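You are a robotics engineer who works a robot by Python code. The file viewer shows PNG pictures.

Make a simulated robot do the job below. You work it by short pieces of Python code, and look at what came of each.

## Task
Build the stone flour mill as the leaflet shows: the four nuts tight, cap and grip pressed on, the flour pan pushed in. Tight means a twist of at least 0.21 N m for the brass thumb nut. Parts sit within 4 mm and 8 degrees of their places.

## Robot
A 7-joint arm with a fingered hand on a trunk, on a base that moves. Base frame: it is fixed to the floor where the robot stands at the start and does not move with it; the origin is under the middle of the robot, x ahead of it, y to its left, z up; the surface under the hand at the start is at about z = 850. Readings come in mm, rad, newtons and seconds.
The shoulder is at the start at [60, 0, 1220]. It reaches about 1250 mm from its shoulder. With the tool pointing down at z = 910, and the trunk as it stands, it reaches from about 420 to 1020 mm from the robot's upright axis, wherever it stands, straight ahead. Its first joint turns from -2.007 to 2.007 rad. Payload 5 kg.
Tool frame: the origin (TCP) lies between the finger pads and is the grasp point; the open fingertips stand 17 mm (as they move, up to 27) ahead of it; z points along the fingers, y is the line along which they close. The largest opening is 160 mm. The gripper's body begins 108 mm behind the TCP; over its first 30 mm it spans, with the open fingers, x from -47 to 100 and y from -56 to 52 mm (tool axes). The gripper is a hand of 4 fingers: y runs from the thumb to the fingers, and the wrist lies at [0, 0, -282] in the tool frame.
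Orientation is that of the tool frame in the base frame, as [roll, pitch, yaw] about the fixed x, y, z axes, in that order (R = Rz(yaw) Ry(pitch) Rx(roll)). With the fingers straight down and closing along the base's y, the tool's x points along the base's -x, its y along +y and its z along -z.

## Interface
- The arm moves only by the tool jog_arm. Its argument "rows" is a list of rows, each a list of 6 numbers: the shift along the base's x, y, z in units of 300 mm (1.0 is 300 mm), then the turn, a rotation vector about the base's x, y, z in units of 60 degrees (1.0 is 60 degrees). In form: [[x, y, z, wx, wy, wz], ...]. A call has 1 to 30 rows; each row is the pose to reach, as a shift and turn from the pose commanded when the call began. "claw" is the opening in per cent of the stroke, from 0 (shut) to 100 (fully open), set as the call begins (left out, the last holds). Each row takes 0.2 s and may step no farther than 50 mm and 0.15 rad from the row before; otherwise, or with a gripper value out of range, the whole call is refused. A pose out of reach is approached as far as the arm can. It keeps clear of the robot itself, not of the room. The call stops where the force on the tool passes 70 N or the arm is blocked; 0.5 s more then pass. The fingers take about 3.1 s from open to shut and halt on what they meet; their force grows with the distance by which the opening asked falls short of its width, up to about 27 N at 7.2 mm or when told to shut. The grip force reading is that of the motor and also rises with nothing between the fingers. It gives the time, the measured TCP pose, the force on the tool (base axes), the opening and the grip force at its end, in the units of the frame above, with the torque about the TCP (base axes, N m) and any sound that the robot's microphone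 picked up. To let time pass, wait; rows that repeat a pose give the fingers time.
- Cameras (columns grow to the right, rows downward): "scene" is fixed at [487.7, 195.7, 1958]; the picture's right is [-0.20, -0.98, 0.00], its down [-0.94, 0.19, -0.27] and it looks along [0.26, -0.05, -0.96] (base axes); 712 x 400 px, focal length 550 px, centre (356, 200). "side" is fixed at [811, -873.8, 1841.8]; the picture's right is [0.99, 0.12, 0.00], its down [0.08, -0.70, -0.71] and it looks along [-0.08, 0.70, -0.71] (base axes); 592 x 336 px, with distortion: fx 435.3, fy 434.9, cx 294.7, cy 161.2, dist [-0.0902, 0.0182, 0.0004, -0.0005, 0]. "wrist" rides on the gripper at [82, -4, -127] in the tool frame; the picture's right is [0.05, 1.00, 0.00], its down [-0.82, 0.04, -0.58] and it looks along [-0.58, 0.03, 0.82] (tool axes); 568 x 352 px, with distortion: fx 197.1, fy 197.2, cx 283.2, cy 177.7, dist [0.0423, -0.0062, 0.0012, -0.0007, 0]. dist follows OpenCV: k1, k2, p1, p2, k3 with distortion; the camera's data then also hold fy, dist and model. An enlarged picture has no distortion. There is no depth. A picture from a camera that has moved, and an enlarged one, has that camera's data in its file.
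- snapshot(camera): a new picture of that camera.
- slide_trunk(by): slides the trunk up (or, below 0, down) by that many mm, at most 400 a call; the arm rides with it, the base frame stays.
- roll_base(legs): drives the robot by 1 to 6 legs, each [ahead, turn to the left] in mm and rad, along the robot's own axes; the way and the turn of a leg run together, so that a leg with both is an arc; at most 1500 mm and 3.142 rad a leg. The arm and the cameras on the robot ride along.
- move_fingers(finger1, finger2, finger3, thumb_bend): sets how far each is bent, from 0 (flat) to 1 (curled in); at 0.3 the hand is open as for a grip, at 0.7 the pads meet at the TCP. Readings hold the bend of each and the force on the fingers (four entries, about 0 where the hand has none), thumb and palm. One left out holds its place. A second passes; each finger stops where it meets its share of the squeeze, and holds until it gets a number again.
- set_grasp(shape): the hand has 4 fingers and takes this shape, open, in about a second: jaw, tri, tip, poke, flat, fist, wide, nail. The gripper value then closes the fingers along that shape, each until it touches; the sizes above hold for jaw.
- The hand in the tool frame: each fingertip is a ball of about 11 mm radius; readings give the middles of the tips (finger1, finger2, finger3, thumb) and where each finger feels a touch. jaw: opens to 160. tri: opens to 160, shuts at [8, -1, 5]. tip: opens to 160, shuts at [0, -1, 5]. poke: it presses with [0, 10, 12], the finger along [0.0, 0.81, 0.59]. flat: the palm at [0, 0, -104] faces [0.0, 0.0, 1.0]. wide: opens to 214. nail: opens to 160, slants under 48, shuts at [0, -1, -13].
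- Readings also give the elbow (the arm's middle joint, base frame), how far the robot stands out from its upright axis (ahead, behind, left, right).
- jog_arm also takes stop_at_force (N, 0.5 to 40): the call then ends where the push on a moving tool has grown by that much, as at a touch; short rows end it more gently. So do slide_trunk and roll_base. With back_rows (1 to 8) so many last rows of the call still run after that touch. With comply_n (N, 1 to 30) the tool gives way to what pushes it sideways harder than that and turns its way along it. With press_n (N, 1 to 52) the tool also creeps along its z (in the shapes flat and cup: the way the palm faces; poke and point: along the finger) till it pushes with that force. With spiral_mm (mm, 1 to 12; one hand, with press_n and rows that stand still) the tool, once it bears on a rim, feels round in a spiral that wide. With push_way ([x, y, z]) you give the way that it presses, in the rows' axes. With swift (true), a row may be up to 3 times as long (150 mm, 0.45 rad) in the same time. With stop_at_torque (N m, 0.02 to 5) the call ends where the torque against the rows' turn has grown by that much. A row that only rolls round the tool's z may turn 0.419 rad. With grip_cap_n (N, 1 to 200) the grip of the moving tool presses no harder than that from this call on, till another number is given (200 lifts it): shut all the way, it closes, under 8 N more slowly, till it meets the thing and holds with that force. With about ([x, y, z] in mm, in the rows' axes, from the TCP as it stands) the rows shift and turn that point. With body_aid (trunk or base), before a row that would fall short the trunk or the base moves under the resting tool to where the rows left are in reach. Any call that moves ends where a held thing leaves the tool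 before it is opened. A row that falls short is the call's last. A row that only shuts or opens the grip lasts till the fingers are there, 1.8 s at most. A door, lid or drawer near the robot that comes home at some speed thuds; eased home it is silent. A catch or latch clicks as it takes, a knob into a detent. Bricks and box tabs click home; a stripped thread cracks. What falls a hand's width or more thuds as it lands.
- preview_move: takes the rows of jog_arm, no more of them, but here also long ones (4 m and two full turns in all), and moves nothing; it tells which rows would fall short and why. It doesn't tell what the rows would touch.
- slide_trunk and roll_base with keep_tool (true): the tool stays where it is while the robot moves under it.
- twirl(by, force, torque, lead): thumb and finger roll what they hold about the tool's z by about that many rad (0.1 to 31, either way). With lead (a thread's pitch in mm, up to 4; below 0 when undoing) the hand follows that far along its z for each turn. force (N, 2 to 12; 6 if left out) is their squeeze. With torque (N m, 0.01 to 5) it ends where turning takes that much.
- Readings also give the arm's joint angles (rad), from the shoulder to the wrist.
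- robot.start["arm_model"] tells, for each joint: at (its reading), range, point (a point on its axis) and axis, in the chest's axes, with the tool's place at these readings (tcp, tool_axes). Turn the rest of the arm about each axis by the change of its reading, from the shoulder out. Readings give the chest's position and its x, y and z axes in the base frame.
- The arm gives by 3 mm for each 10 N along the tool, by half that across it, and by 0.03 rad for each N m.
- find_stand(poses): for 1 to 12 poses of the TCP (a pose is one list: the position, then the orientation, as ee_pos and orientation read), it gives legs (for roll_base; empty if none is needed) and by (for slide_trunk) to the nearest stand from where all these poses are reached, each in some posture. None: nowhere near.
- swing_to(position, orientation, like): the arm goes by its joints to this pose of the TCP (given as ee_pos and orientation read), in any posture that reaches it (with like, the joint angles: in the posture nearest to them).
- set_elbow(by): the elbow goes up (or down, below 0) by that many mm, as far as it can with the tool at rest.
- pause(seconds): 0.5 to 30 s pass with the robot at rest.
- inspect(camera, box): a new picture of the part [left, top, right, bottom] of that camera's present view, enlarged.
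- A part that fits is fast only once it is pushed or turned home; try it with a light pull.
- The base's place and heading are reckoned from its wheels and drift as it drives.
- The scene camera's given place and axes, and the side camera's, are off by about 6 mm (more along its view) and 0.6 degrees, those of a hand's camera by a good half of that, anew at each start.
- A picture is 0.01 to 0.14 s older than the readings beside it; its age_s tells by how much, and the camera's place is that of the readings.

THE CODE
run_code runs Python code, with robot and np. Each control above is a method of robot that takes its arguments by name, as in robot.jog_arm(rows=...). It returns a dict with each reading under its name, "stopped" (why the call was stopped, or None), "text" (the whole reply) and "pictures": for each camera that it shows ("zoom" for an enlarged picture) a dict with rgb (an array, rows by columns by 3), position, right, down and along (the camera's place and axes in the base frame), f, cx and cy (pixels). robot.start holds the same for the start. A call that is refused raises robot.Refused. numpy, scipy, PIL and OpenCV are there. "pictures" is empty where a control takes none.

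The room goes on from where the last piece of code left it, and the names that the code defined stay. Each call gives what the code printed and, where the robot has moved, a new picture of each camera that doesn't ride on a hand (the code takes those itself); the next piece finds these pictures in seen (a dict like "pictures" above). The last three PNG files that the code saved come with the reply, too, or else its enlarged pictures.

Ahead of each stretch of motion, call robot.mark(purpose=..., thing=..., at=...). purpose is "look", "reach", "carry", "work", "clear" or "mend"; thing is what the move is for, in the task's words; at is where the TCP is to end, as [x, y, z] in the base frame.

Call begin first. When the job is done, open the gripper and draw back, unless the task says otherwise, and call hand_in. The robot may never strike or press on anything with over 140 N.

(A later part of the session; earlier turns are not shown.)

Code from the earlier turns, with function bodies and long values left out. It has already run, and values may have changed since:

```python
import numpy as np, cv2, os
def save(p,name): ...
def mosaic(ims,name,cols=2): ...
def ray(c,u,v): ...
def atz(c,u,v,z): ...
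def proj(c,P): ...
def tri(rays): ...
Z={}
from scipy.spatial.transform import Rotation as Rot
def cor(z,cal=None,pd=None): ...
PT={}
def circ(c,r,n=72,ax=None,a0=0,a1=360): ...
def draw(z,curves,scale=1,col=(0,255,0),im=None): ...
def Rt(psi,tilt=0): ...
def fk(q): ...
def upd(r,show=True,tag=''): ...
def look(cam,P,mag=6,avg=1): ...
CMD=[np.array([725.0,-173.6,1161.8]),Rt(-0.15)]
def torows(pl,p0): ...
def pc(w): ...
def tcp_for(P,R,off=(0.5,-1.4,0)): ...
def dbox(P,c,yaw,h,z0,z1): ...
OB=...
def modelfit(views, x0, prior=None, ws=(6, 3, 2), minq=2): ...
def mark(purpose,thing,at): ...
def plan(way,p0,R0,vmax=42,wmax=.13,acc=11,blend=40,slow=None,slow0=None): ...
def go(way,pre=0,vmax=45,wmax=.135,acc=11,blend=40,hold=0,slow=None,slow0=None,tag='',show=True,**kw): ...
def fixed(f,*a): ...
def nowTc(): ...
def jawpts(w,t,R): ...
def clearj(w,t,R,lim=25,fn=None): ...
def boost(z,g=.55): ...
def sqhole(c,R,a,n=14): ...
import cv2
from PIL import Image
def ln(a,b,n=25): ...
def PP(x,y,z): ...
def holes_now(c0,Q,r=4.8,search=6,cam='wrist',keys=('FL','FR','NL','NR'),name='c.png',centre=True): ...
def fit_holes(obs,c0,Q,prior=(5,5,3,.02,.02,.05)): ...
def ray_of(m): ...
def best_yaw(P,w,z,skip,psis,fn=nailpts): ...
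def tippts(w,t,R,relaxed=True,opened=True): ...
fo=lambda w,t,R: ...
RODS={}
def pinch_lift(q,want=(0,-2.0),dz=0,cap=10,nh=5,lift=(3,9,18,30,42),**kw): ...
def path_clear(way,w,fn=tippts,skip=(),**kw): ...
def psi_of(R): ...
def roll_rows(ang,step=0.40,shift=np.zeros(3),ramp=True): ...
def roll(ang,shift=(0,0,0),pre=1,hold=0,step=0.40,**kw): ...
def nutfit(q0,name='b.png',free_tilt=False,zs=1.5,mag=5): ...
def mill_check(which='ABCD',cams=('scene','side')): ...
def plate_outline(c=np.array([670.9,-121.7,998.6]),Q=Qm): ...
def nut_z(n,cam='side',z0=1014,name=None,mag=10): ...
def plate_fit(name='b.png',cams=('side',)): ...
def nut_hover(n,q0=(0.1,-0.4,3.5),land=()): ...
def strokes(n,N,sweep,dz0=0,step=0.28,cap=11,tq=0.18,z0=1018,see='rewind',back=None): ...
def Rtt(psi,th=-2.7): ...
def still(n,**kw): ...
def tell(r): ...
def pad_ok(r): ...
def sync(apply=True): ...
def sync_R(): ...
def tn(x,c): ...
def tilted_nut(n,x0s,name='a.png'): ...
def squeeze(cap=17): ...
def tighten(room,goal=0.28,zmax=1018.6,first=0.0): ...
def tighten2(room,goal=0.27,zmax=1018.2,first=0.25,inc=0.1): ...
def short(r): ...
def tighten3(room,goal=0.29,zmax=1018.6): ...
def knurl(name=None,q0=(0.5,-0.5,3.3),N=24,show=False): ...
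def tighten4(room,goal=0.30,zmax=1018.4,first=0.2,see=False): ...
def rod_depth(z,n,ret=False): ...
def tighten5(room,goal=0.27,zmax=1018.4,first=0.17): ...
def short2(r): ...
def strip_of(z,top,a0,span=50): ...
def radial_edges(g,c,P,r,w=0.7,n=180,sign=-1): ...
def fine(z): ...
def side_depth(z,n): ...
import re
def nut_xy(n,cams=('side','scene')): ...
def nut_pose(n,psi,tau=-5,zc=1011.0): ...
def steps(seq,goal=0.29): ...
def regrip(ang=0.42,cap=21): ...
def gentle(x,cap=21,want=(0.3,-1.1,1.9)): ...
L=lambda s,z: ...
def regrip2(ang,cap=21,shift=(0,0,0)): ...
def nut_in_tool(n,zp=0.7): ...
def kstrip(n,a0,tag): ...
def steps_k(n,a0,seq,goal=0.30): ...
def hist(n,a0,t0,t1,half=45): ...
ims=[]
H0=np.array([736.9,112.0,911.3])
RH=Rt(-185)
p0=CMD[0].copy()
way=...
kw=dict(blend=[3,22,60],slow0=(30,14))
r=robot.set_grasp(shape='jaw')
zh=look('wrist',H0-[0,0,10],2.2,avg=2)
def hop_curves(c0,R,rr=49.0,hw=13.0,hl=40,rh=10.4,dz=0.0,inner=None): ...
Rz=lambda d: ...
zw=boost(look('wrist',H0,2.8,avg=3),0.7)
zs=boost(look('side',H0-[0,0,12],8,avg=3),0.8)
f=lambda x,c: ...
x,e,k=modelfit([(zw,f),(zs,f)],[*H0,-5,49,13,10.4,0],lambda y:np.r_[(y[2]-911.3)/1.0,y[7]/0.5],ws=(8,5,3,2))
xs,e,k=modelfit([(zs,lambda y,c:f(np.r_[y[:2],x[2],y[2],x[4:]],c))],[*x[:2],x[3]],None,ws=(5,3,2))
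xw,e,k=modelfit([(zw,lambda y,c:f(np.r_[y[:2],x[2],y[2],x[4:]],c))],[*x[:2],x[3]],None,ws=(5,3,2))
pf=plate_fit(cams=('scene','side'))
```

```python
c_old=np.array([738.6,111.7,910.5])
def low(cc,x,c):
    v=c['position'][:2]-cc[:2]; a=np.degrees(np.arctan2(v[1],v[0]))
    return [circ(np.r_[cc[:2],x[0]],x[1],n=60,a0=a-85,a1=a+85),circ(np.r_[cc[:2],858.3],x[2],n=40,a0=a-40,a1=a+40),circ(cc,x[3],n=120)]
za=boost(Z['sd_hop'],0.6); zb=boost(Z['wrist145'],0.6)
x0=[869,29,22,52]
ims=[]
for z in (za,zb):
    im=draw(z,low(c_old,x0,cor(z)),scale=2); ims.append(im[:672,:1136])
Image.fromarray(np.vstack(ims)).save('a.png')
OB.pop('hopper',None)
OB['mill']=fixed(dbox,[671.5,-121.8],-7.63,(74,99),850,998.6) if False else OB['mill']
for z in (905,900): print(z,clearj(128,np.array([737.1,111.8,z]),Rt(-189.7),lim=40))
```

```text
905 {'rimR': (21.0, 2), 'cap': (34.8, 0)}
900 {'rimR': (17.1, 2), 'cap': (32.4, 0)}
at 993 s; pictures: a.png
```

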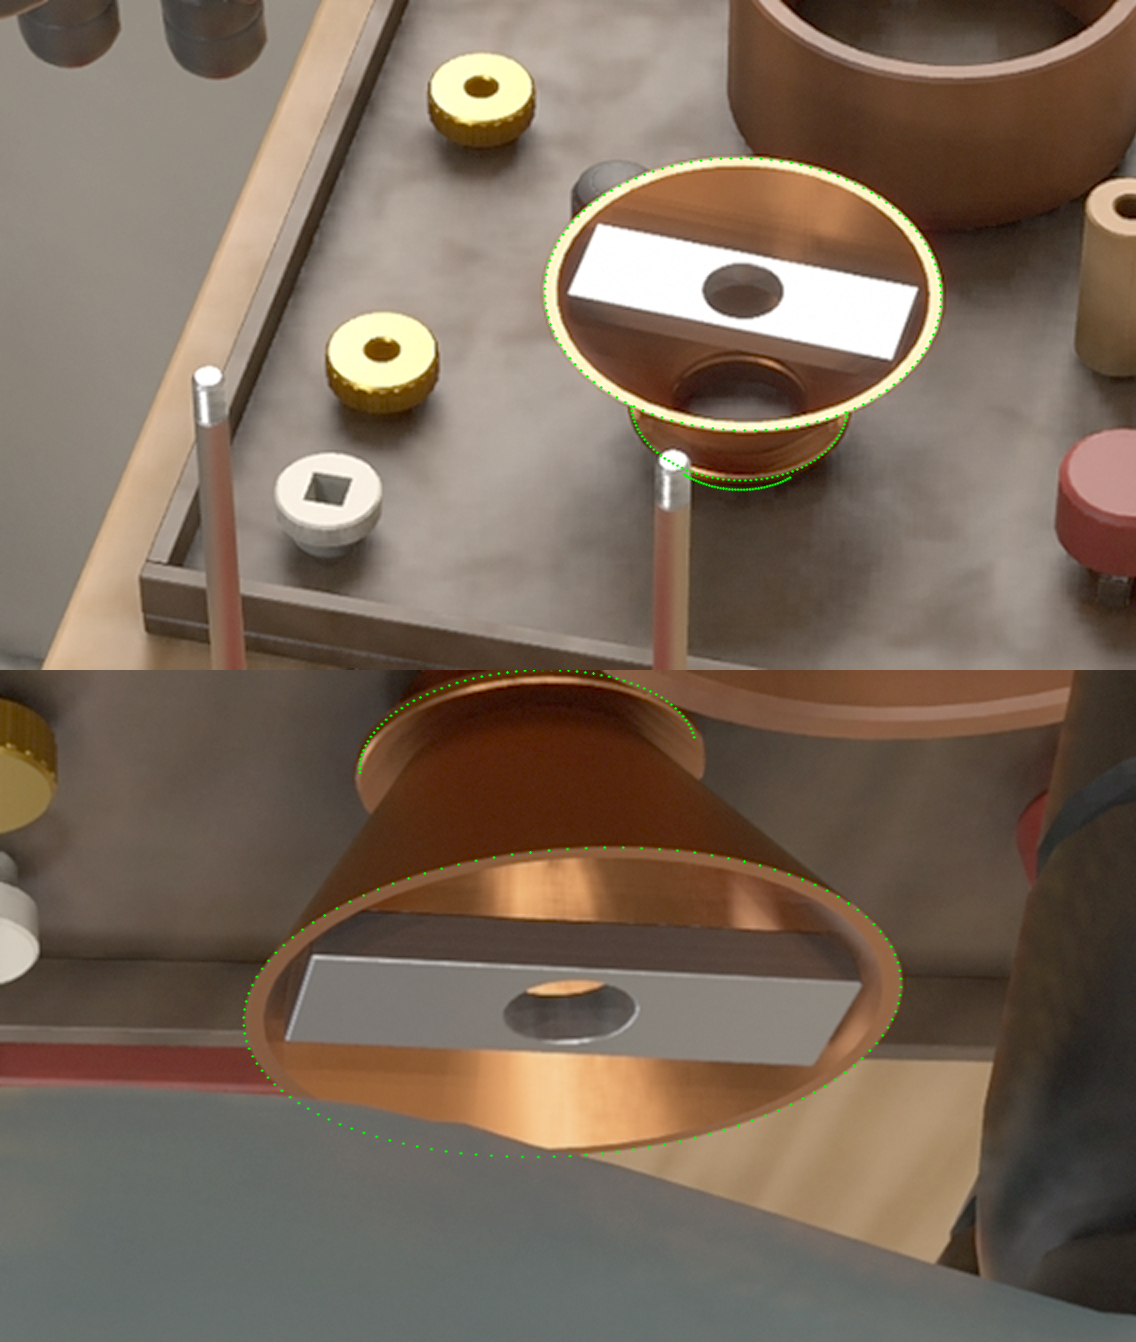

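```python
RH=Rt(-189.7+0.5); pH=tcp_for([737.3,111.8,905.0],RH,off=(0,-1.0,0))
r=go([(pH+[0,0,40],RH),(pH,None)],blend=20,slow=(12,7),claw=pc(126),grip_cap_n=20); tell(r)
def hop_in_tool(q0,yaw0=0,name='b.png',mag=1.45):
    t,R=nowTc(); z=boost(look('wrist',t+R@np.array(q0,float),mag,avg=2),0.7)
    def f(x,c):
        Rh=R@Rot.from_euler('xyz',[x[4],x[5],x[3]],degrees=True).as_matrix(); c0=t+R@x[:3]
        return hop_curves(c0,Rh,52.0,14.26,40,10.47,0,inner=49.07)
    x,e,k=modelfit([(z,f)],[*q0,yaw0,0,0],lambda y:y[4:]/3,ws=(12,6,3,2))
    print('hopper in tool',np.round(x,2),'e %.2f'%e,k)
    if name: Image.fromarray(draw(z,f(x,None),scale=1.6)).save(name)
    return x
x=hop_in_tool([0,-1,-5.5])
```

```text
t995.1 p[737.2, 110.8, 906.1] psi 170.5 F[-0.6, 0.2, -0.2] T[-0.01, 0.02, 0.0] w126.6 g0.1 ff[0.0, 0.0, 0.0, 0.0, 0.0, 0.0] err[ 0.1 -0.   1.1] [-0.38  0.35 -0.25] 
995.1 z 906.1 g 0.1 w 126.6 F [-0.6, 0.2, -0.2] None T [-0.01, 0.02, 0.0] | f [0.2, 72.9, 7.5] None | t [0.0, -76.2, 4.2] None 0.0 0.0 
hopper in tool [-0.22 -1.34 -5.32  0.24  0.34  0.47] e 0.26 357
at 995 s; pictures: scene, side, b.png
```

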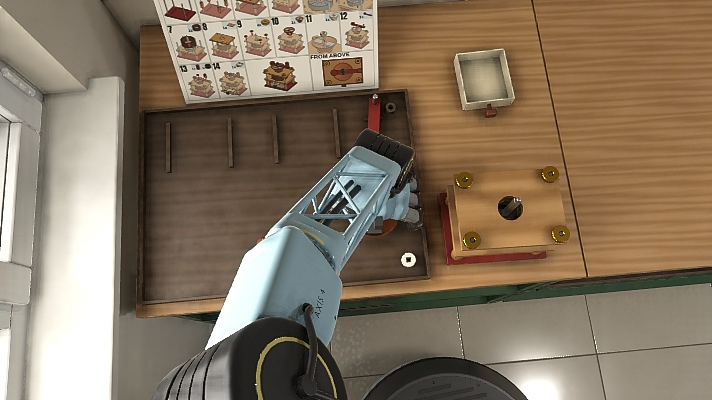

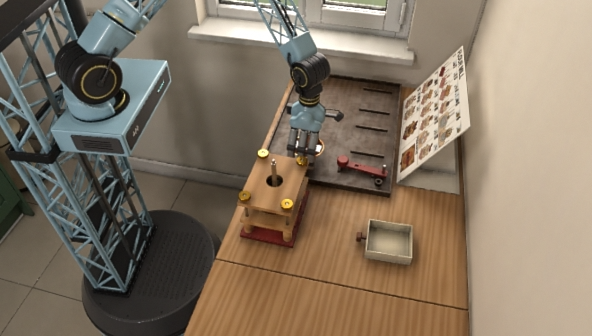

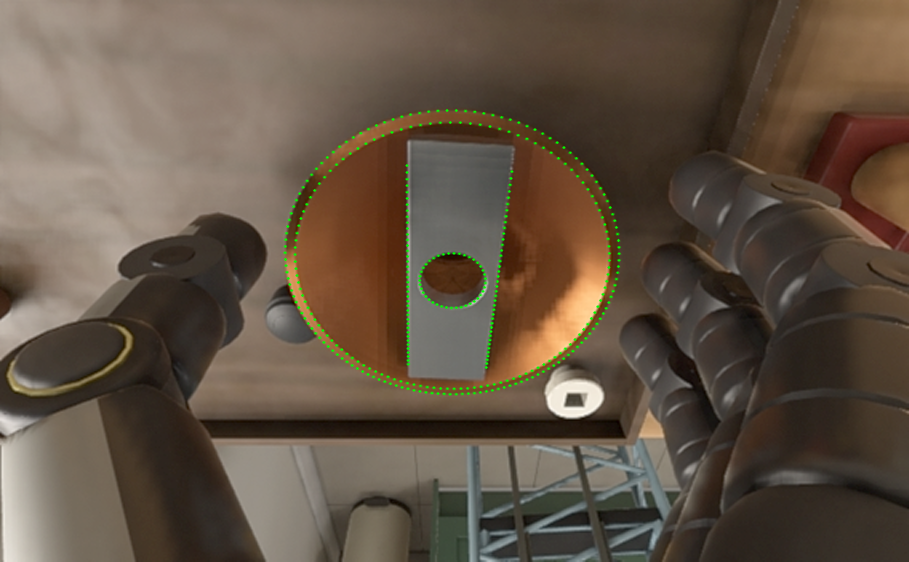

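```python
ZB1=look('wrist',PT['bear'],6,avg=3)
mark('carry','hopper',[671.8,-122.1,1036])
r=still(8,claw=0,grip_cap_n=20); tell(r); print(r['fingertips'],r['finger forces'],r.get('touch'))
x=hop_in_tool([0,-1,-5.5])
```

```text
999.3 z 904.8 g 19.8 w 76.3 F [0.9, 0.0, 0.8] [-0.1, 0.02, 0.05] T [-0.02, 0.0, 0.01] | f [-0.1, 51.3, 6.0] [-0.7, 46.5, 0.5] | t [-0.4, -56.2, 3.3] [-1.5, -47.6, -5.6] 7.2 21.3 
[[29.8, 39.0, 6.2], [-0.1, 51.3, 6.0], [-30.4, 40.9, 6.0], [-0.4, -56.2, 3.3]] [7.5, 7.2, 8.2, 0.0, 21.3, 0.0] [[25.9, 33.8, 1.2], [-0.7, 46.5, 0.5], [-27.2, 37.5, -0.2], [-1.5, -47.6, -5.6]]
hopper in tool [-5.42  1.96  3.22 -7.09  3.89 -1.92] e 0.63 191
at 999 s; pictures: scene, side, b.png
```

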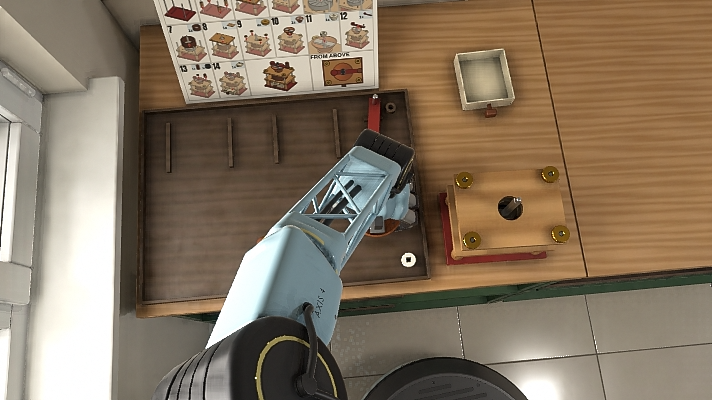

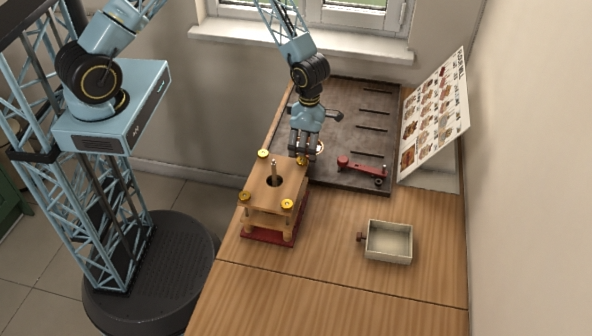

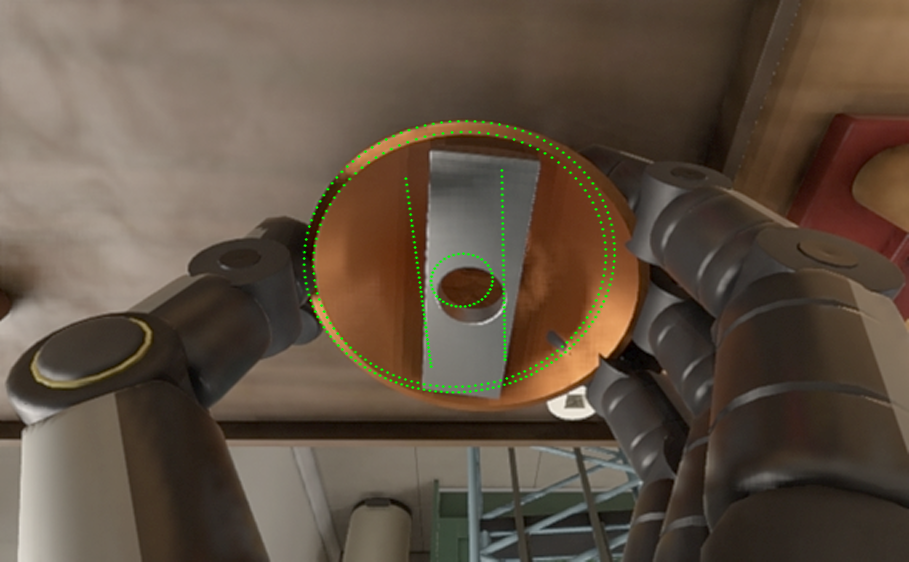

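```python
def hop_in_tool2(starts,name='b.png',mag=1.45,tsig=15):
    t,R=nowTc(); z=boost(look('wrist',t+R@np.array([0,0,-8.]),mag,avg=2),0.7)
    def f(x,c):
        Rh=R@Rot.from_euler('xyz',[x[4],x[5],x[3]],degrees=True).as_matrix(); c0=t+R@x[:3]
        return hop_curves(c0,Rh,52.0,14.26,40,10.47,0,inner=49.07)
    res=[]
    for s in starts:
        try: x,e,k=modelfit([(z,f)],s,lambda y:y[4:]/tsig,ws=(14,8,4,2))
        except Exception as ex: continue
        res.append((k/(0.2+e),x,e,k))
    res.sort(key=lambda a:-a[0]); _,x,e,k=res[0]
    print('hopper in tool',np.round(x,2),'e %.2f'%e,k)
    if name: Image.fromarray(draw(z,f(x,None),scale=1.6)).save(name)
    return x
x=hop_in_tool2([[dx,dy,dz,1,tx,0] for dx in(-1,2) for dy in(2,5) for dz in(-9,-13) for tx in(0,-6,-11)])
save(boost(look('side',[737,112,890],7,avg=2),0.7),'a.png')
```

```text
hopper in tool [ -1.02   4.34 -12.04   0.76  -6.34   0.52] e 0.24 358
at 999 s; pictures: b.png, a.png
```

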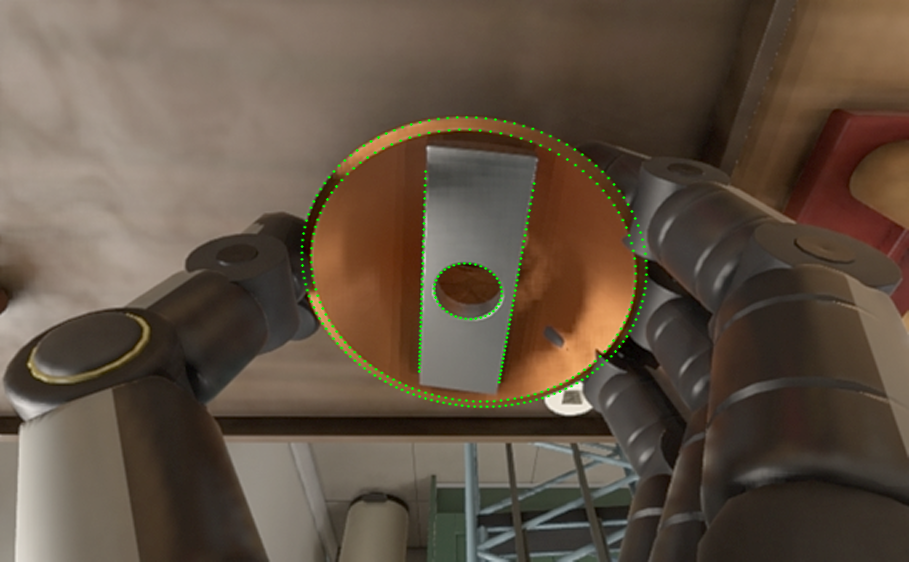

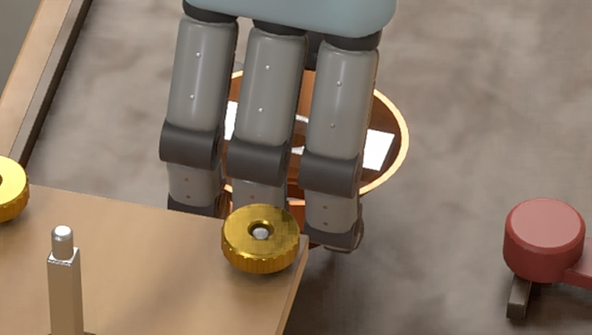

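```python
HC=np.array([671.8,-122.1])
def hop_pose(x,c,psi=-97.9):
    Rrel=Rot.from_euler('xyz',[x[4],x[5],x[3]],degrees=True).as_matrix(); R=Rt(psi)@Rrel.T
    return np.array(c,float)-R@x[:3],R
XH=x.copy()
p0=CMD[0].copy()
p1,R1=hop_pose(x,[737,105,1040],-160); p2,R2=hop_pose(x,[725,40,1150],-130); p3,R3=hop_pose(x,[*HC,1150],-97.9); p4,_=hop_pose(x,[*HC,1133],-97.9)
way=[(p0+[0,0,35],None),(p1,R1),(p2,R2),(p3,R3),(p4,R3)]
kw=dict(blend=[15,50,60,10],vmax=38,acc=8,slow0=(10,7))
pl=plan(way,CMD[0],CMD[1],**kw); print(len(pl))
mn={}
for p,w in pl:
    R=Rot.from_rotvec(w).as_matrix()@CMD[1]; Rh=R@Rot.from_euler('xyz',[x[4],x[5],x[3]],degrees=True).as_matrix(); c=p+R@x[:3]
    P=np.vstack([circ(c+Rh[:,2]*h,r_,n=24,ax=Rh[:,2]) for h,r_ in((0,52),(20,37),(42,29),(53,22))]); P=np.c_[P,np.zeros((len(P),2))]
    for k_,f_ in OB.items():
        d=f_(P).min()
        if d<25: mn[k_]=round(min(mn.get(k_,99),float(d)),1)
print(mn); path_clear(way,80,fn=jawpts,**kw)
print(robot.preview_move(rows=[list(map(float,a)) for a in torows(pl,CMD[0])])['text'])
```

```text
19
{'shaft': 17.4}
19 {}
every row is in reach
fingertips at the last pose, as now bent (base frame): [[708.0, -96.0, 1111.0], [716.0, -127.0, 1110.0], [702.0, -155.0, 1112.0], [610.0, -113.0, 1124.0]]
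at 999 s; pictures: scene, side
```

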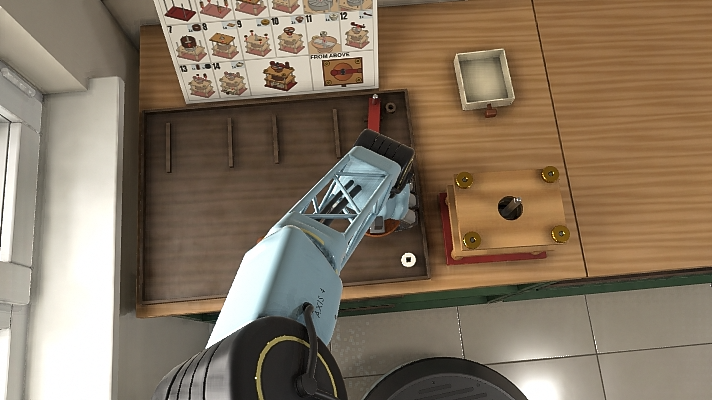

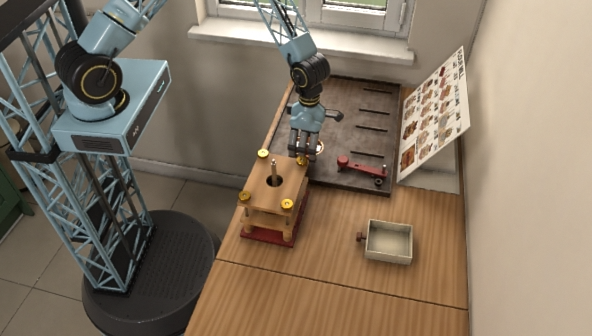

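```python
r=go(way,**kw); tell(r); print(r['finger forces'])
x=hop_in_tool2([XH,XH+[0,0,2,0,2,0],XH+[0,0,-2,0,-2,0]])
def hop_world(c0,cams=('side','scene'),name='a.png',yaw0=82.1):
    vs=[]
    def f(y,c):
        Rh=Rot.from_euler('xyz',[y[4],y[5],y[3]],degrees=True).as_matrix(); cc=y[:3]
        o=hop_curves(cc,Rh,52.0,14.26,40,10.47,0,inner=49.07)
        if c['cam']=='side': o.append(circ(cc-Rh[:,2]*41.5,29,n=50,ax=Rh[:,2],a0=-165,a1=5))
        return o
    for cam in cams: vs.append((boost(look(cam,np.array(c0)-[0,0,20],5.5,avg=2),0.7),f))
    y,e,k=modelfit(vs,[*c0,yaw0,0,0],lambda y:np.r_[(y[2]-c0[2])/1.0,y[4:]/1.5],ws=(8,5,3,2))
    print('hopper world',np.round(y,2),'e %.2f'%e,k)
    if name: mosaic([cv2.resize(draw(z,f(y,cor(z))),(890,500)) for z,_ in vs],name)
    return y
t,R=nowTc(); cw=t+R@x[:3]; Rh=R@Rot.from_euler('xyz',[x[4],x[5],x[3]],degrees=True).as_matrix()
print('by wrist',np.round(cw,2),'axis',np.round(np.degrees(-Rh[:2,2]),2),'bar yaw %.2f'%np.degrees(np.arctan2(Rh[1,0],Rh[0,0])))
y=hop_world(cw,cams=('side',))
```

```text
t1004.1 p[666.9, -119.1, 1122.8] psi -97.7 F[-0.3, -0.3, -3.4] T[0.03, 0.02, 0.0] w76.4 g20.1 ff[7.3, 7.1, 8.2, 0.0, 20.5, 0.2] err[0.6 1.4 1.3] [-0.56 -0.11 -0.46] touch: [[27.1, 33.9, 2.5], [-0.2, 46.3, -1.2], [-26.8, 36.2, 1.0], [-1.2, -48.1, -4.9]]
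1004.1 z 1122.8 g 20.1 w 76.4 F [-0.3, -0.3, -3.4] None T [0.03, 0.02, 0.0] | f [-0.1, 51.3, 6.0] [-0.2, 46.3, -1.2] | t [-0.4, -56.2, 3.3] [-1.2, -48.1, -4.9] 7.1 20.5 
[7.3, 7.1, 8.2, 0.0, 20.5, 0.2]
hopper in tool [ -1.15   4.48 -12.07   0.85  -6.48   0.53] e 0.25 337
by wrist [ 671.27 -121.14 1132.96] axis [-0.32  0.52] bar yaw 81.57
hopper world [ 669.99 -116.18 1128.06   81.49   -0.36   -0.07] e 0.33 350
at 1004 s; pictures: scene, side, b.png, a.png
```

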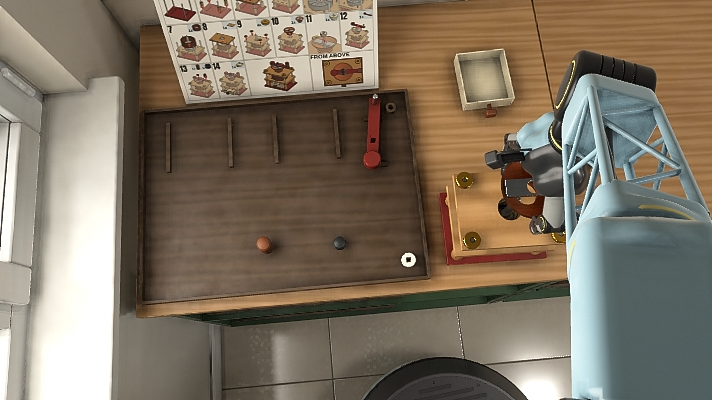

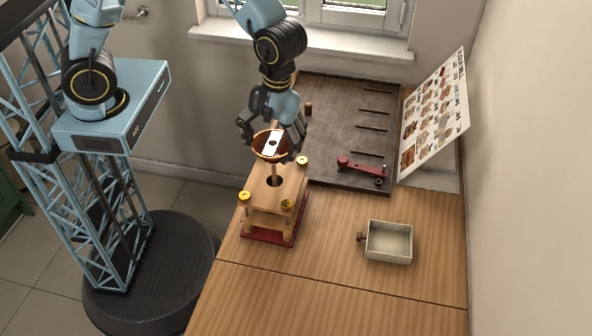

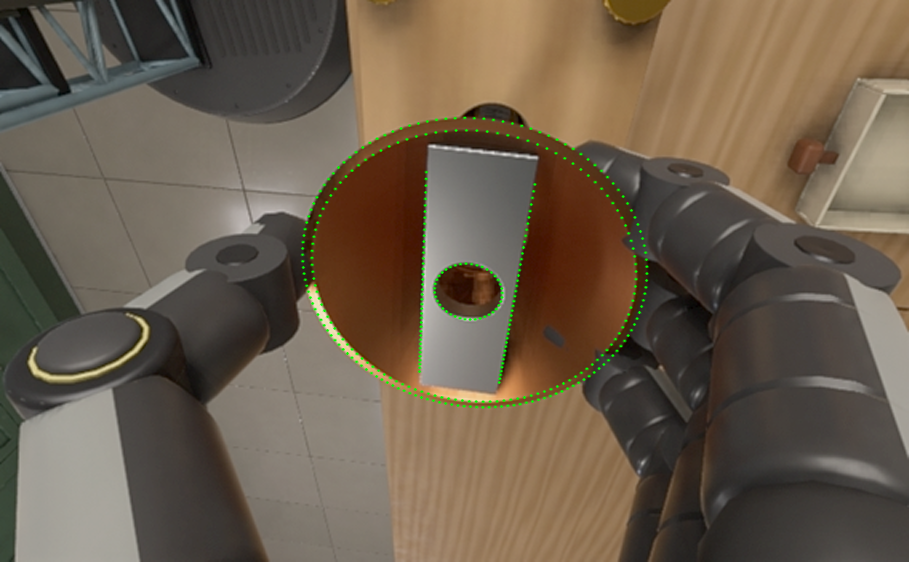

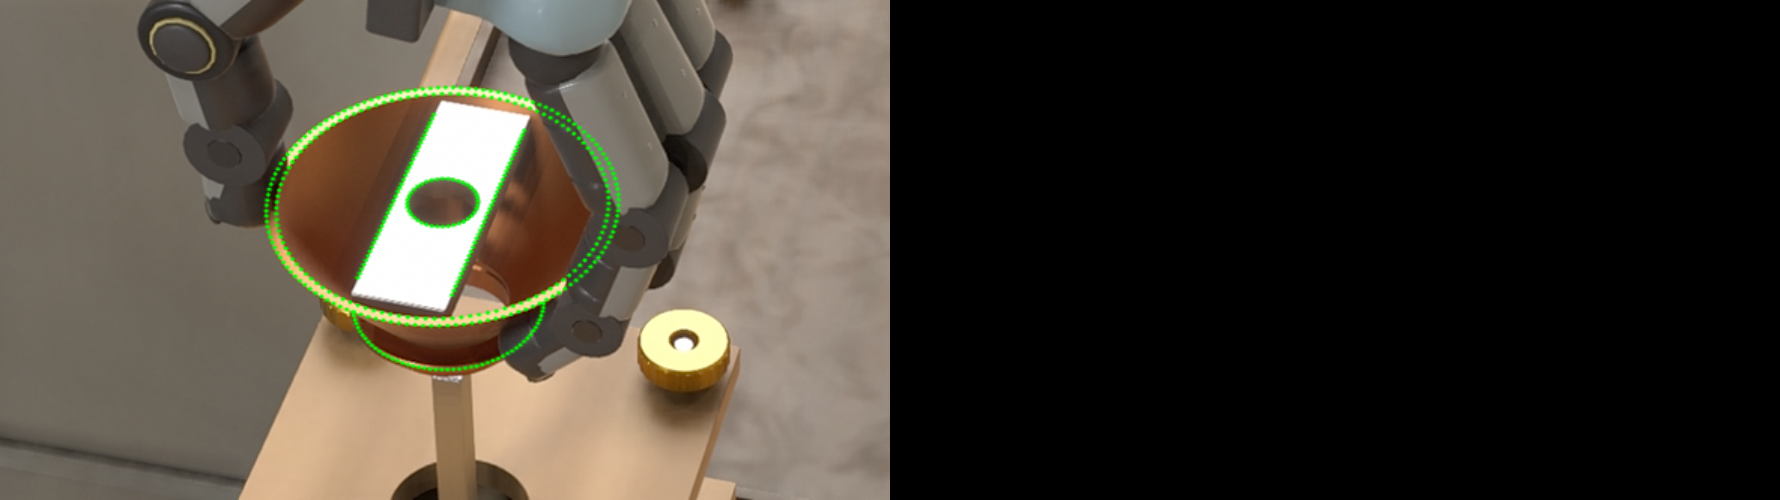

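```python
XH=x.copy()
Rn=Rot.from_rotvec(np.radians([0.5,0.3,0.6])).as_matrix()@CMD[1]
cc=CMD[0]+CMD[1]@XH[:3]+[0.6,-0.9,0]
pn=lambda dz: cc+[0,0,dz]-Rn@XH[:3]
r=go([(pn(-12),Rn),(pn(-75),None)],blend=8,stop_at_force=4); tell(r)
x=hop_in_tool2([XH],name=None)
t,R=nowTc(); cw=t+R@x[:3]; Rh=R@Rot.from_euler('xyz',[x[4],x[5],x[3]],degrees=True).as_matrix()
print('by wrist',np.round(cw,2),'axis',np.round(np.degrees(-Rh[:2,2]),2),'bar yaw %.2f'%np.degrees(np.arctan2(Rh[1,0],Rh[0,0])))
y=hop_world(cw,cams=('side','scene'))
```

```text
t1007.9 p[666.7, -119.6, 1049.2] psi -97.0 F[-0.9, 0.5, -4.6] T[0.04, 0.04, -0.01] w70.4 g20.0 ff[4.1, 7.8, 8.3, 0.0, 17.0, 0.1] err[-0.1  1.7  2.7] [-0.45 -0.2  -0.43] STOP: stopped in row 5: the force on the tool changed by as much as was asked; the commanded pose now lies on the row's line, as far along as the tool got touch: [[23.9, 29.2, -0.5], [-1.5, 42.0, 5.2], [-24.0, 50.9, -28.1], [-1.4, -44.5, -5.7]] | stopped in row 5: the force on the tool changed by as much as was asked; the commanded pose now lies on the row's line, as far along as the tool got
1007.9 z 1049.2 g 20.0 w 70.4 F [-0.9, 0.5, -4.6] None T [0.04, 0.04, -0.01] | f [0.1, 49.5, 5.7] [-1.5, 42.0, 5.2] | t [0.0, -52.9, 3.4] [-1.4, -44.5, -5.7] 7.8 17.0 stopped in row 5: the force on the tool changed by as much as was asked; the commanded pose now lies on the row's line, as far along as the tool got
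hopper in tool [ -2.12   5.93 -19.33   1.27 -13.43   2.69] e 0.30 340
by wrist [ 674.92 -122.55 1066.06] axis [-7.25 -1.16] bar yaw 81.53
hopper world [ 674.65 -123.59 1067.08   81.35   -7.16   -2.39] e 0.40 519
at 1008 s; pictures: scene, side, a.png
```

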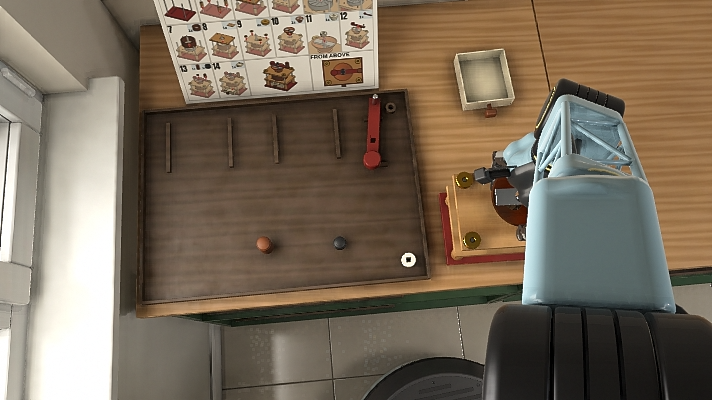

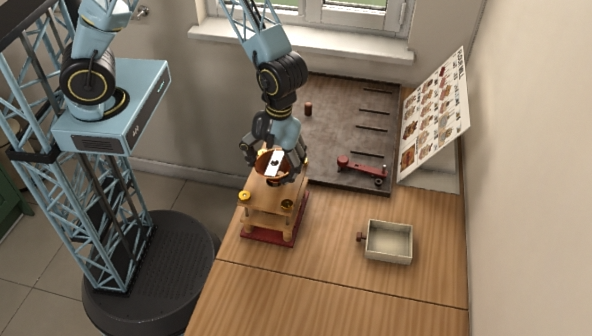

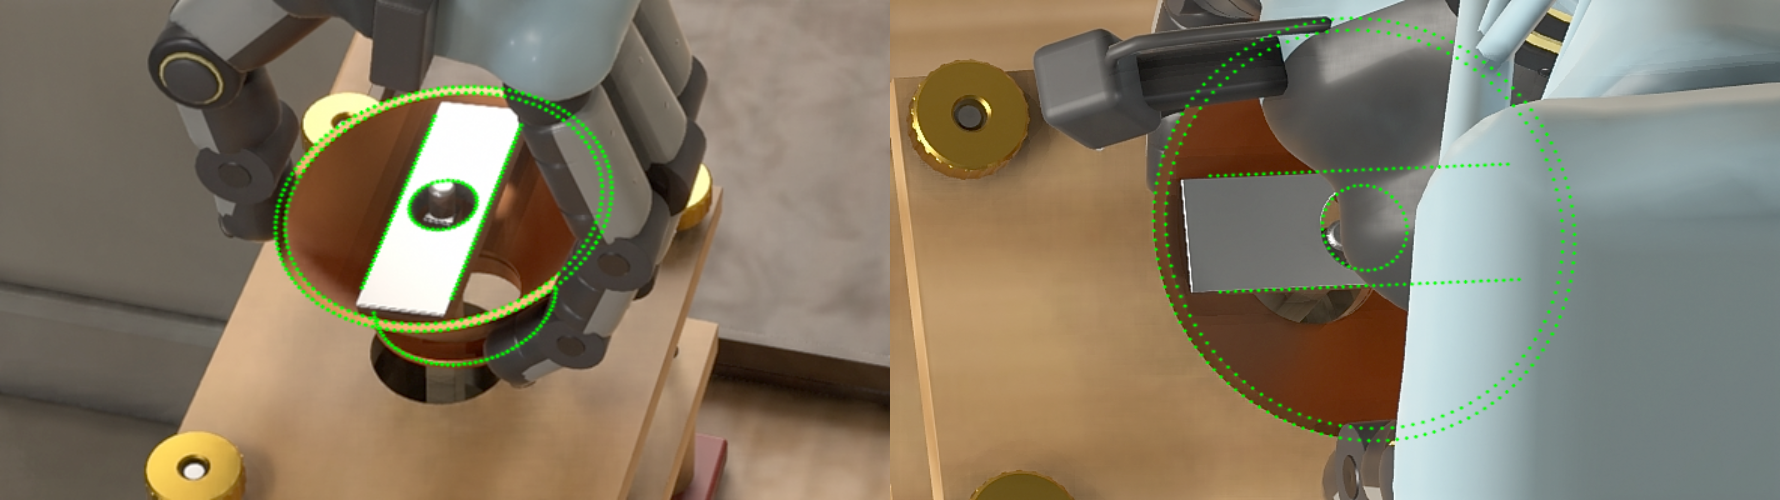

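```python
sync()
ks=[k for k in Z if re.fullmatch(r'(side|scene)\d+',k)]; print(ks[-12:])
def shaft_curves(x,c=None):
    # x: tip x,y, yaw(deg), z of square top
    Rq=Rz(x[2]); o=sqhole([x[0],x[1],x[3]],Rq,9.6,n=16)+[circ([x[0],x[1],x[3]+10.5],3.1,n=30)]
    return o
pair=[Z[k] for k in ks if abs(Z[k]['f']-550*5)<30 or abs(Z[k]['f']-435*5)<60][-2:]
print([z['key'] for z in pair])
ims=[]
for z in pair:
    c=cor(z); u,v=proj(c,[671,-122.2,1063]); im=draw(boost(z,0.8),shaft_curves([671.0,-122.2,-8,1059.1]),scale=6); ims.append(im[int(v*6)-250:int(v*6)+250,int(u*6)-250:int(u*6)+250])
zn=look('side',[671,-122,1062],12,avg=2); ims.append(cv2.resize(draw(zn,shaft_curves([671.0,-122.2,-8,1059.1]),scale=3)[254:754,638:1138],(500,500)))
mosaic(ims,'a.png',cols=3)
zw=look('wrist',[672,-122,1063],5,avg=2); Image.fromarray(draw(boost(zw,0.7),shaft_curves([671.0,-122.2,-8,1059.1]),scale=1.5)).save('b.png')
```

```text
sync: p-CMD [-0.5  -1.6  -0.08] rot [-0.12 -0.33 -0.61]
['side802', 'side803', 'side810', 'side813', 'side833', 'side835', 'scene836', 'side837', 'side842', 'side844', 'side846', 'scene847']
['scene836', 'side837']
at 1008 s; pictures: scene, side, a.png, b.png
```

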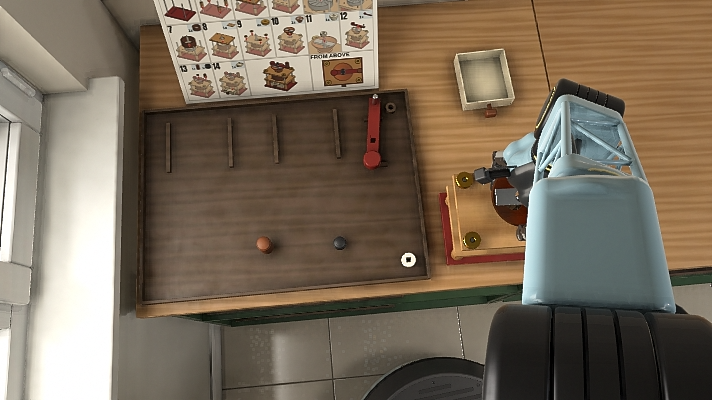

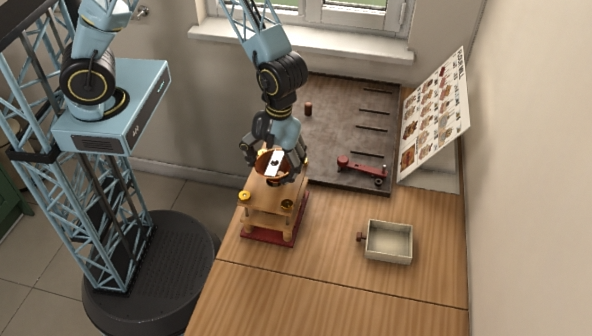

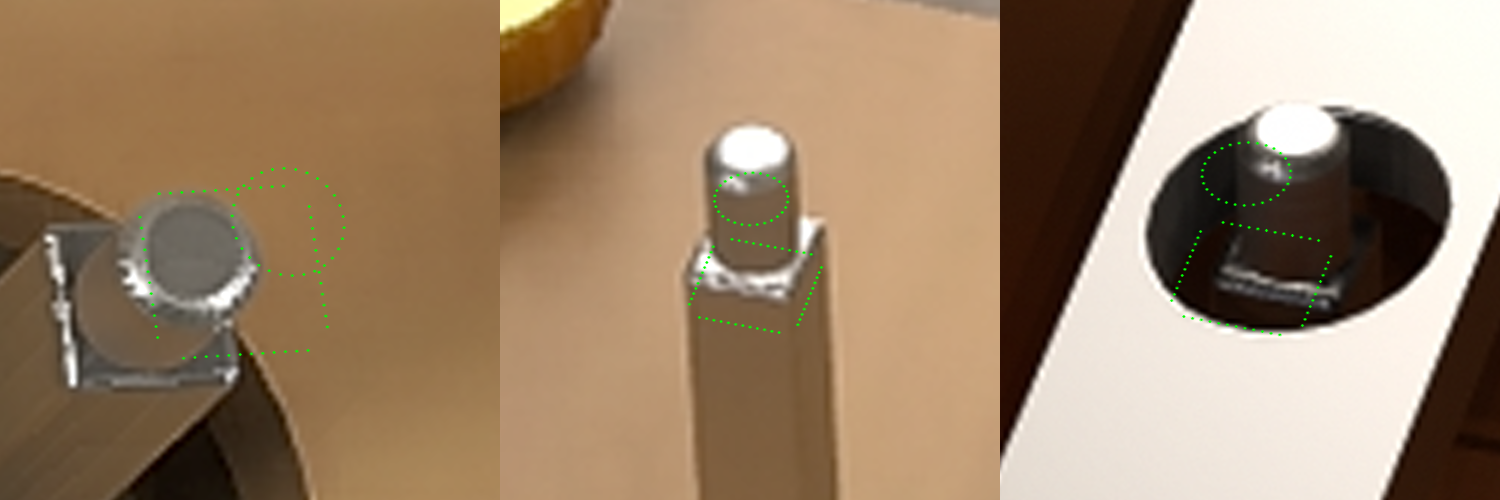

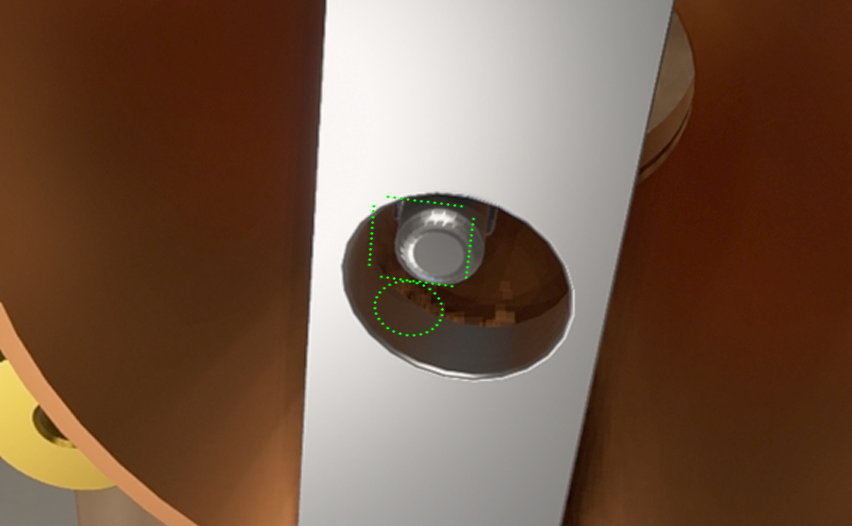

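```python
def tip_fit(zs,x0,name=None):
    f=lambda x,c:[circ(x[:3],x[3],n=40)]
    x,e,k=modelfit([(z,f) for z in zs],[*x0,3.0],lambda y:np.r_[(y[3]-3.0)/0.1],ws=(5,3,2)); return x,e,k
def px(z,u,v): return ray(cor(z),u,v)
sc,sd=pair
def uv_from(z,dx,dy,s):
    u,v=proj(cor(z),[671,-122.2,1063]); return (int(u*s)-250+dx)/s,(int(v*s)-250+dy)/s
r1=px(sc,*uv_from(sc,190,250,6)); r2=px(sd,*uv_from(sd,252,148,6))
print('t=993 tip',tri([r1,r2]))
r3=px(zn,(638+296)/3,(254+128)/3); r4=px(zw,440/1.5,253/1.5)
print('now tip',tri([r3,r4]), atz(cor(zn),(638+296)/3,(254+128)/3,1069.6), atz(cor(zw),440/1.5,253/1.5,1069.6))
# earlier side pictures that show the tip
for k in [k for k in Z if re.fullmatch(r'side\d+',k) and int(k[4:])>600]:
    z=Z[k]; c=cor(z); u,v=proj(c,[671,-120,1069.6])
    if 20<u<572 and 20<v<316: print(k,round(z['f']),end='; ')
```

```text
t=993 tip (array([ 670.4 , -116.51, 1069.57]), [np.float64(0.0540043957808925), np.float64(0.05400439578090741)])
now tip (array([ 673.95, -116.62, 1068.73]), [np.float64(0.1931537183575671), np.float64(0.19315371835756429)]) [ 673.91 -117.45 1069.6 ] [ 674.26 -115.97 1069.6 ]
side607 2373; side611 2155; side614 2155; side618 2155; side619 2155; side624 3905; side641 2155; side646 2155; side660 3455; side683 3896; side685 4321; side686 4321; side687 4321; side688 4321; side690 4321; side691 4321; side692 4321; side693 4321; side694 4333; side696 4321; side698 4321; side699 4321; side700 4321; side702 4321; side703 2155; side707 4321; side716 2155; side717 4321; side753 4321; side754 4321; side764 4321; side770 3455; side772 3463; side778 2158; side798 4321; side801 4321; side835 3455; side837 2155; side842 3023; side844 2373; side846 2376; side848 5194;
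at 1008 s; pictures: none, as the robot has not moved
```

```python
XH=x.copy(); mark('mend','hopper (level it over the leaning shaft)',[660,-117,1052])
c_now=CMD[0]+CMD[1]@XH[:3]; off=np.array([674.8,-123.0,1066.5])-c_now; print('model offset',np.round(off,2))
Rfix=Rot.from_rotvec(np.radians([0.45,0.25,0.5])).as_matrix()
def hp(c):
    p,R=hop_pose(XH,np.array(c)-off,-97.9); R=Rfix@R; return np.array(c)-off-R@XH[:3],R
pa,Ra=hp([673.4,-118.2,1070.5])
way=[(CMD[0]+[0,0,3.5],None),(pa,Ra)]
r=go(way,blend=2,vmax=12,wmax=0.05,acc=5,hold=1); tell(r)
x=hop_in_tool2([XH],name=None)
t,R=nowTc(); cw=t+R@x[:3]; Rh=R@Rot.from_euler('xyz',[x[4],x[5],x[3]],degrees=True).as_matrix()
print('by wrist',np.round(cw,2),'axis',np.round(np.degrees(-Rh[:2,2]),2),'bar yaw %.2f'%np.degrees(np.arctan2(Rh[1,0],Rh[0,0])))
y=hop_world(cw,cams=('side','scene'))
zw=look('wrist',[672,-120,1066],5,avg=2); save(boost(zw,0.7),'b.png')
```

```text
model offset [ 0.75  1.24 -1.12]
 t1009.3 p[663.2, -115.3, 1054.1] psi -96.3 F[0.3, -0.5, -5.4] T[0.05, 0.04, -0.04] w70.4 g19.9 ff[4.2, 8.1, 8.5, 0.0, 16.7, 0.0] err[ 0.7  1.6 -0.1] [-0.44  0.09 -0.19] touch: [[24.3, 29.8, 0.6], [-0.9, 41.4, 5.9], [-25.2, 51.5, -28.1], [-0.8, -45.5, -6.0]]
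1009.3 z 1054.1 g 19.9 w 70.4 F [0.3, -0.5, -5.4] None T [0.05, 0.04, -0.04] | f [0.1, 49.5, 5.7] [-0.9, 41.4, 5.9] | t [0.0, -52.9, 3.4] [-0.8, -45.5, -6.0] 8.1 16.7 
hopper in tool [ -2.12   5.99 -19.37   1.28 -13.37   2.74] e 0.28 341
by wrist [ 671.83 -117.72 1071.28] axis [ 0.17 -0.13] bar yaw 82.45
hopper world [ 671.83 -118.81 1071.71   82.46    0.23    0.03] e 0.27 398
at 1009 s; pictures: scene, side, a.png, b.png
```

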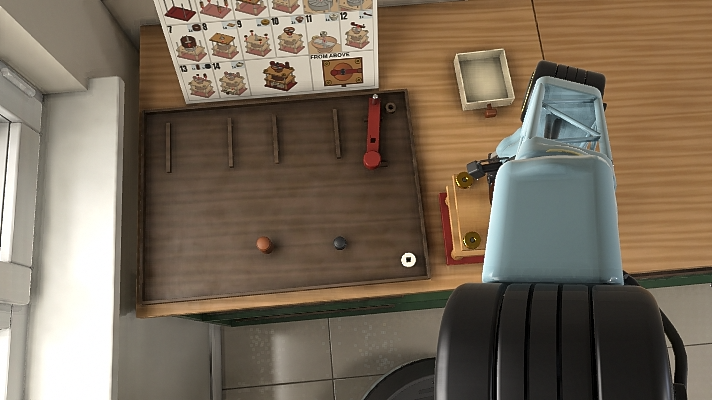

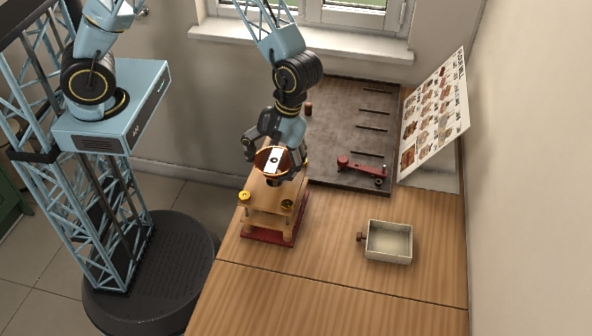

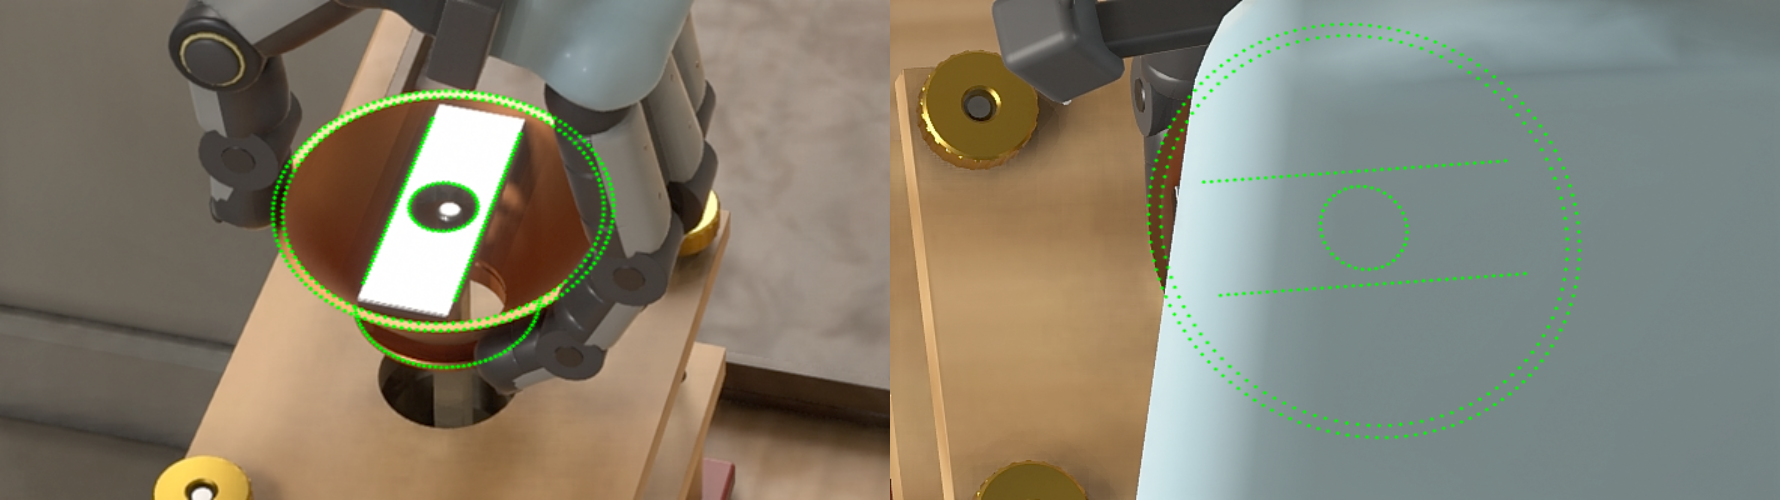

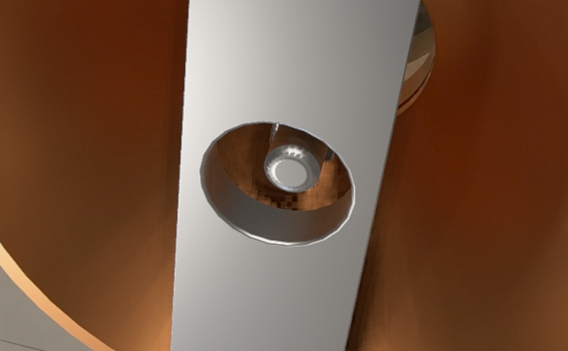

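```python
mark('carry','hopper',[662.5,-120.5,1025])
c_now=np.array([671.8,-118.5,1071.6]); p0=CMD[0].copy()
T_=lambda c: p0+np.array(c)-c_now
way=[(T_([673.2,-118.0,1069.5]),None),(T_([673.2,-118.0,1062.0]),None),(T_([671.8,-122.1,1057.0]),None)]
r=go(way,blend=2,vmax=4,acc=4,stop_at_force=2.5); tell(r)
x=hop_in_tool2([XH],name=None)
t,R=nowTc(); cw=t+R@x[:3]; Rh=R@Rot.from_euler('xyz',[x[4],x[5],x[3]],degrees=True).as_matrix()
print('by wrist',np.round(cw,2),'axis',np.round(np.degrees(-Rh[:2,2]),2),'bar yaw %.2f'%np.degrees(np.arctan2(Rh[1,0],Rh[0,0])))
y=hop_world(cw,cams=('side','scene'))
save(boost(look('side',[672,-122,1005],10,avg=2),0.6),'b.png')
```

```text
t1010.7 p[662.0, -120.2, 1039.9] psi -96.3 F[0.0, 0.9, -5.0] T[0.05, 0.07, 0.02] w70.4 g19.3 ff[4.2, 8.2, 8.6, 0.1, 16.8, 0.0] err[-0.5  0.3  0.3] [-0.46 -0.08 -0.19] touch: [[24.1, 29.8, 0.5], [-1.2, 42.3, 5.9], [-24.8, 50.5, -27.4], [-1.2, -45.0, -6.0]]
1010.7 z 1039.9 g 19.3 w 70.4 F [0.0, 0.9, -5.0] None T [0.05, 0.07, 0.02] | f [0.1, 49.5, 5.7] [-1.2, 42.3, 5.9] | t [0.0, -52.9, 3.4] [-1.2, -45.0, -6.0] 8.2 16.8 
hopper in tool [ -2.09   5.98 -19.43   1.27 -13.43   2.76] e 0.29 332
by wrist [ 672.23 -122.76 1057.85] axis [ 0.25 -0.1 ] bar yaw 82.47
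hopper world [ 672.1  -123.06 1057.54   82.44    0.04    0.01] e 0.43 369
at 1011 s; pictures: scene, side, a.png, b.png
```

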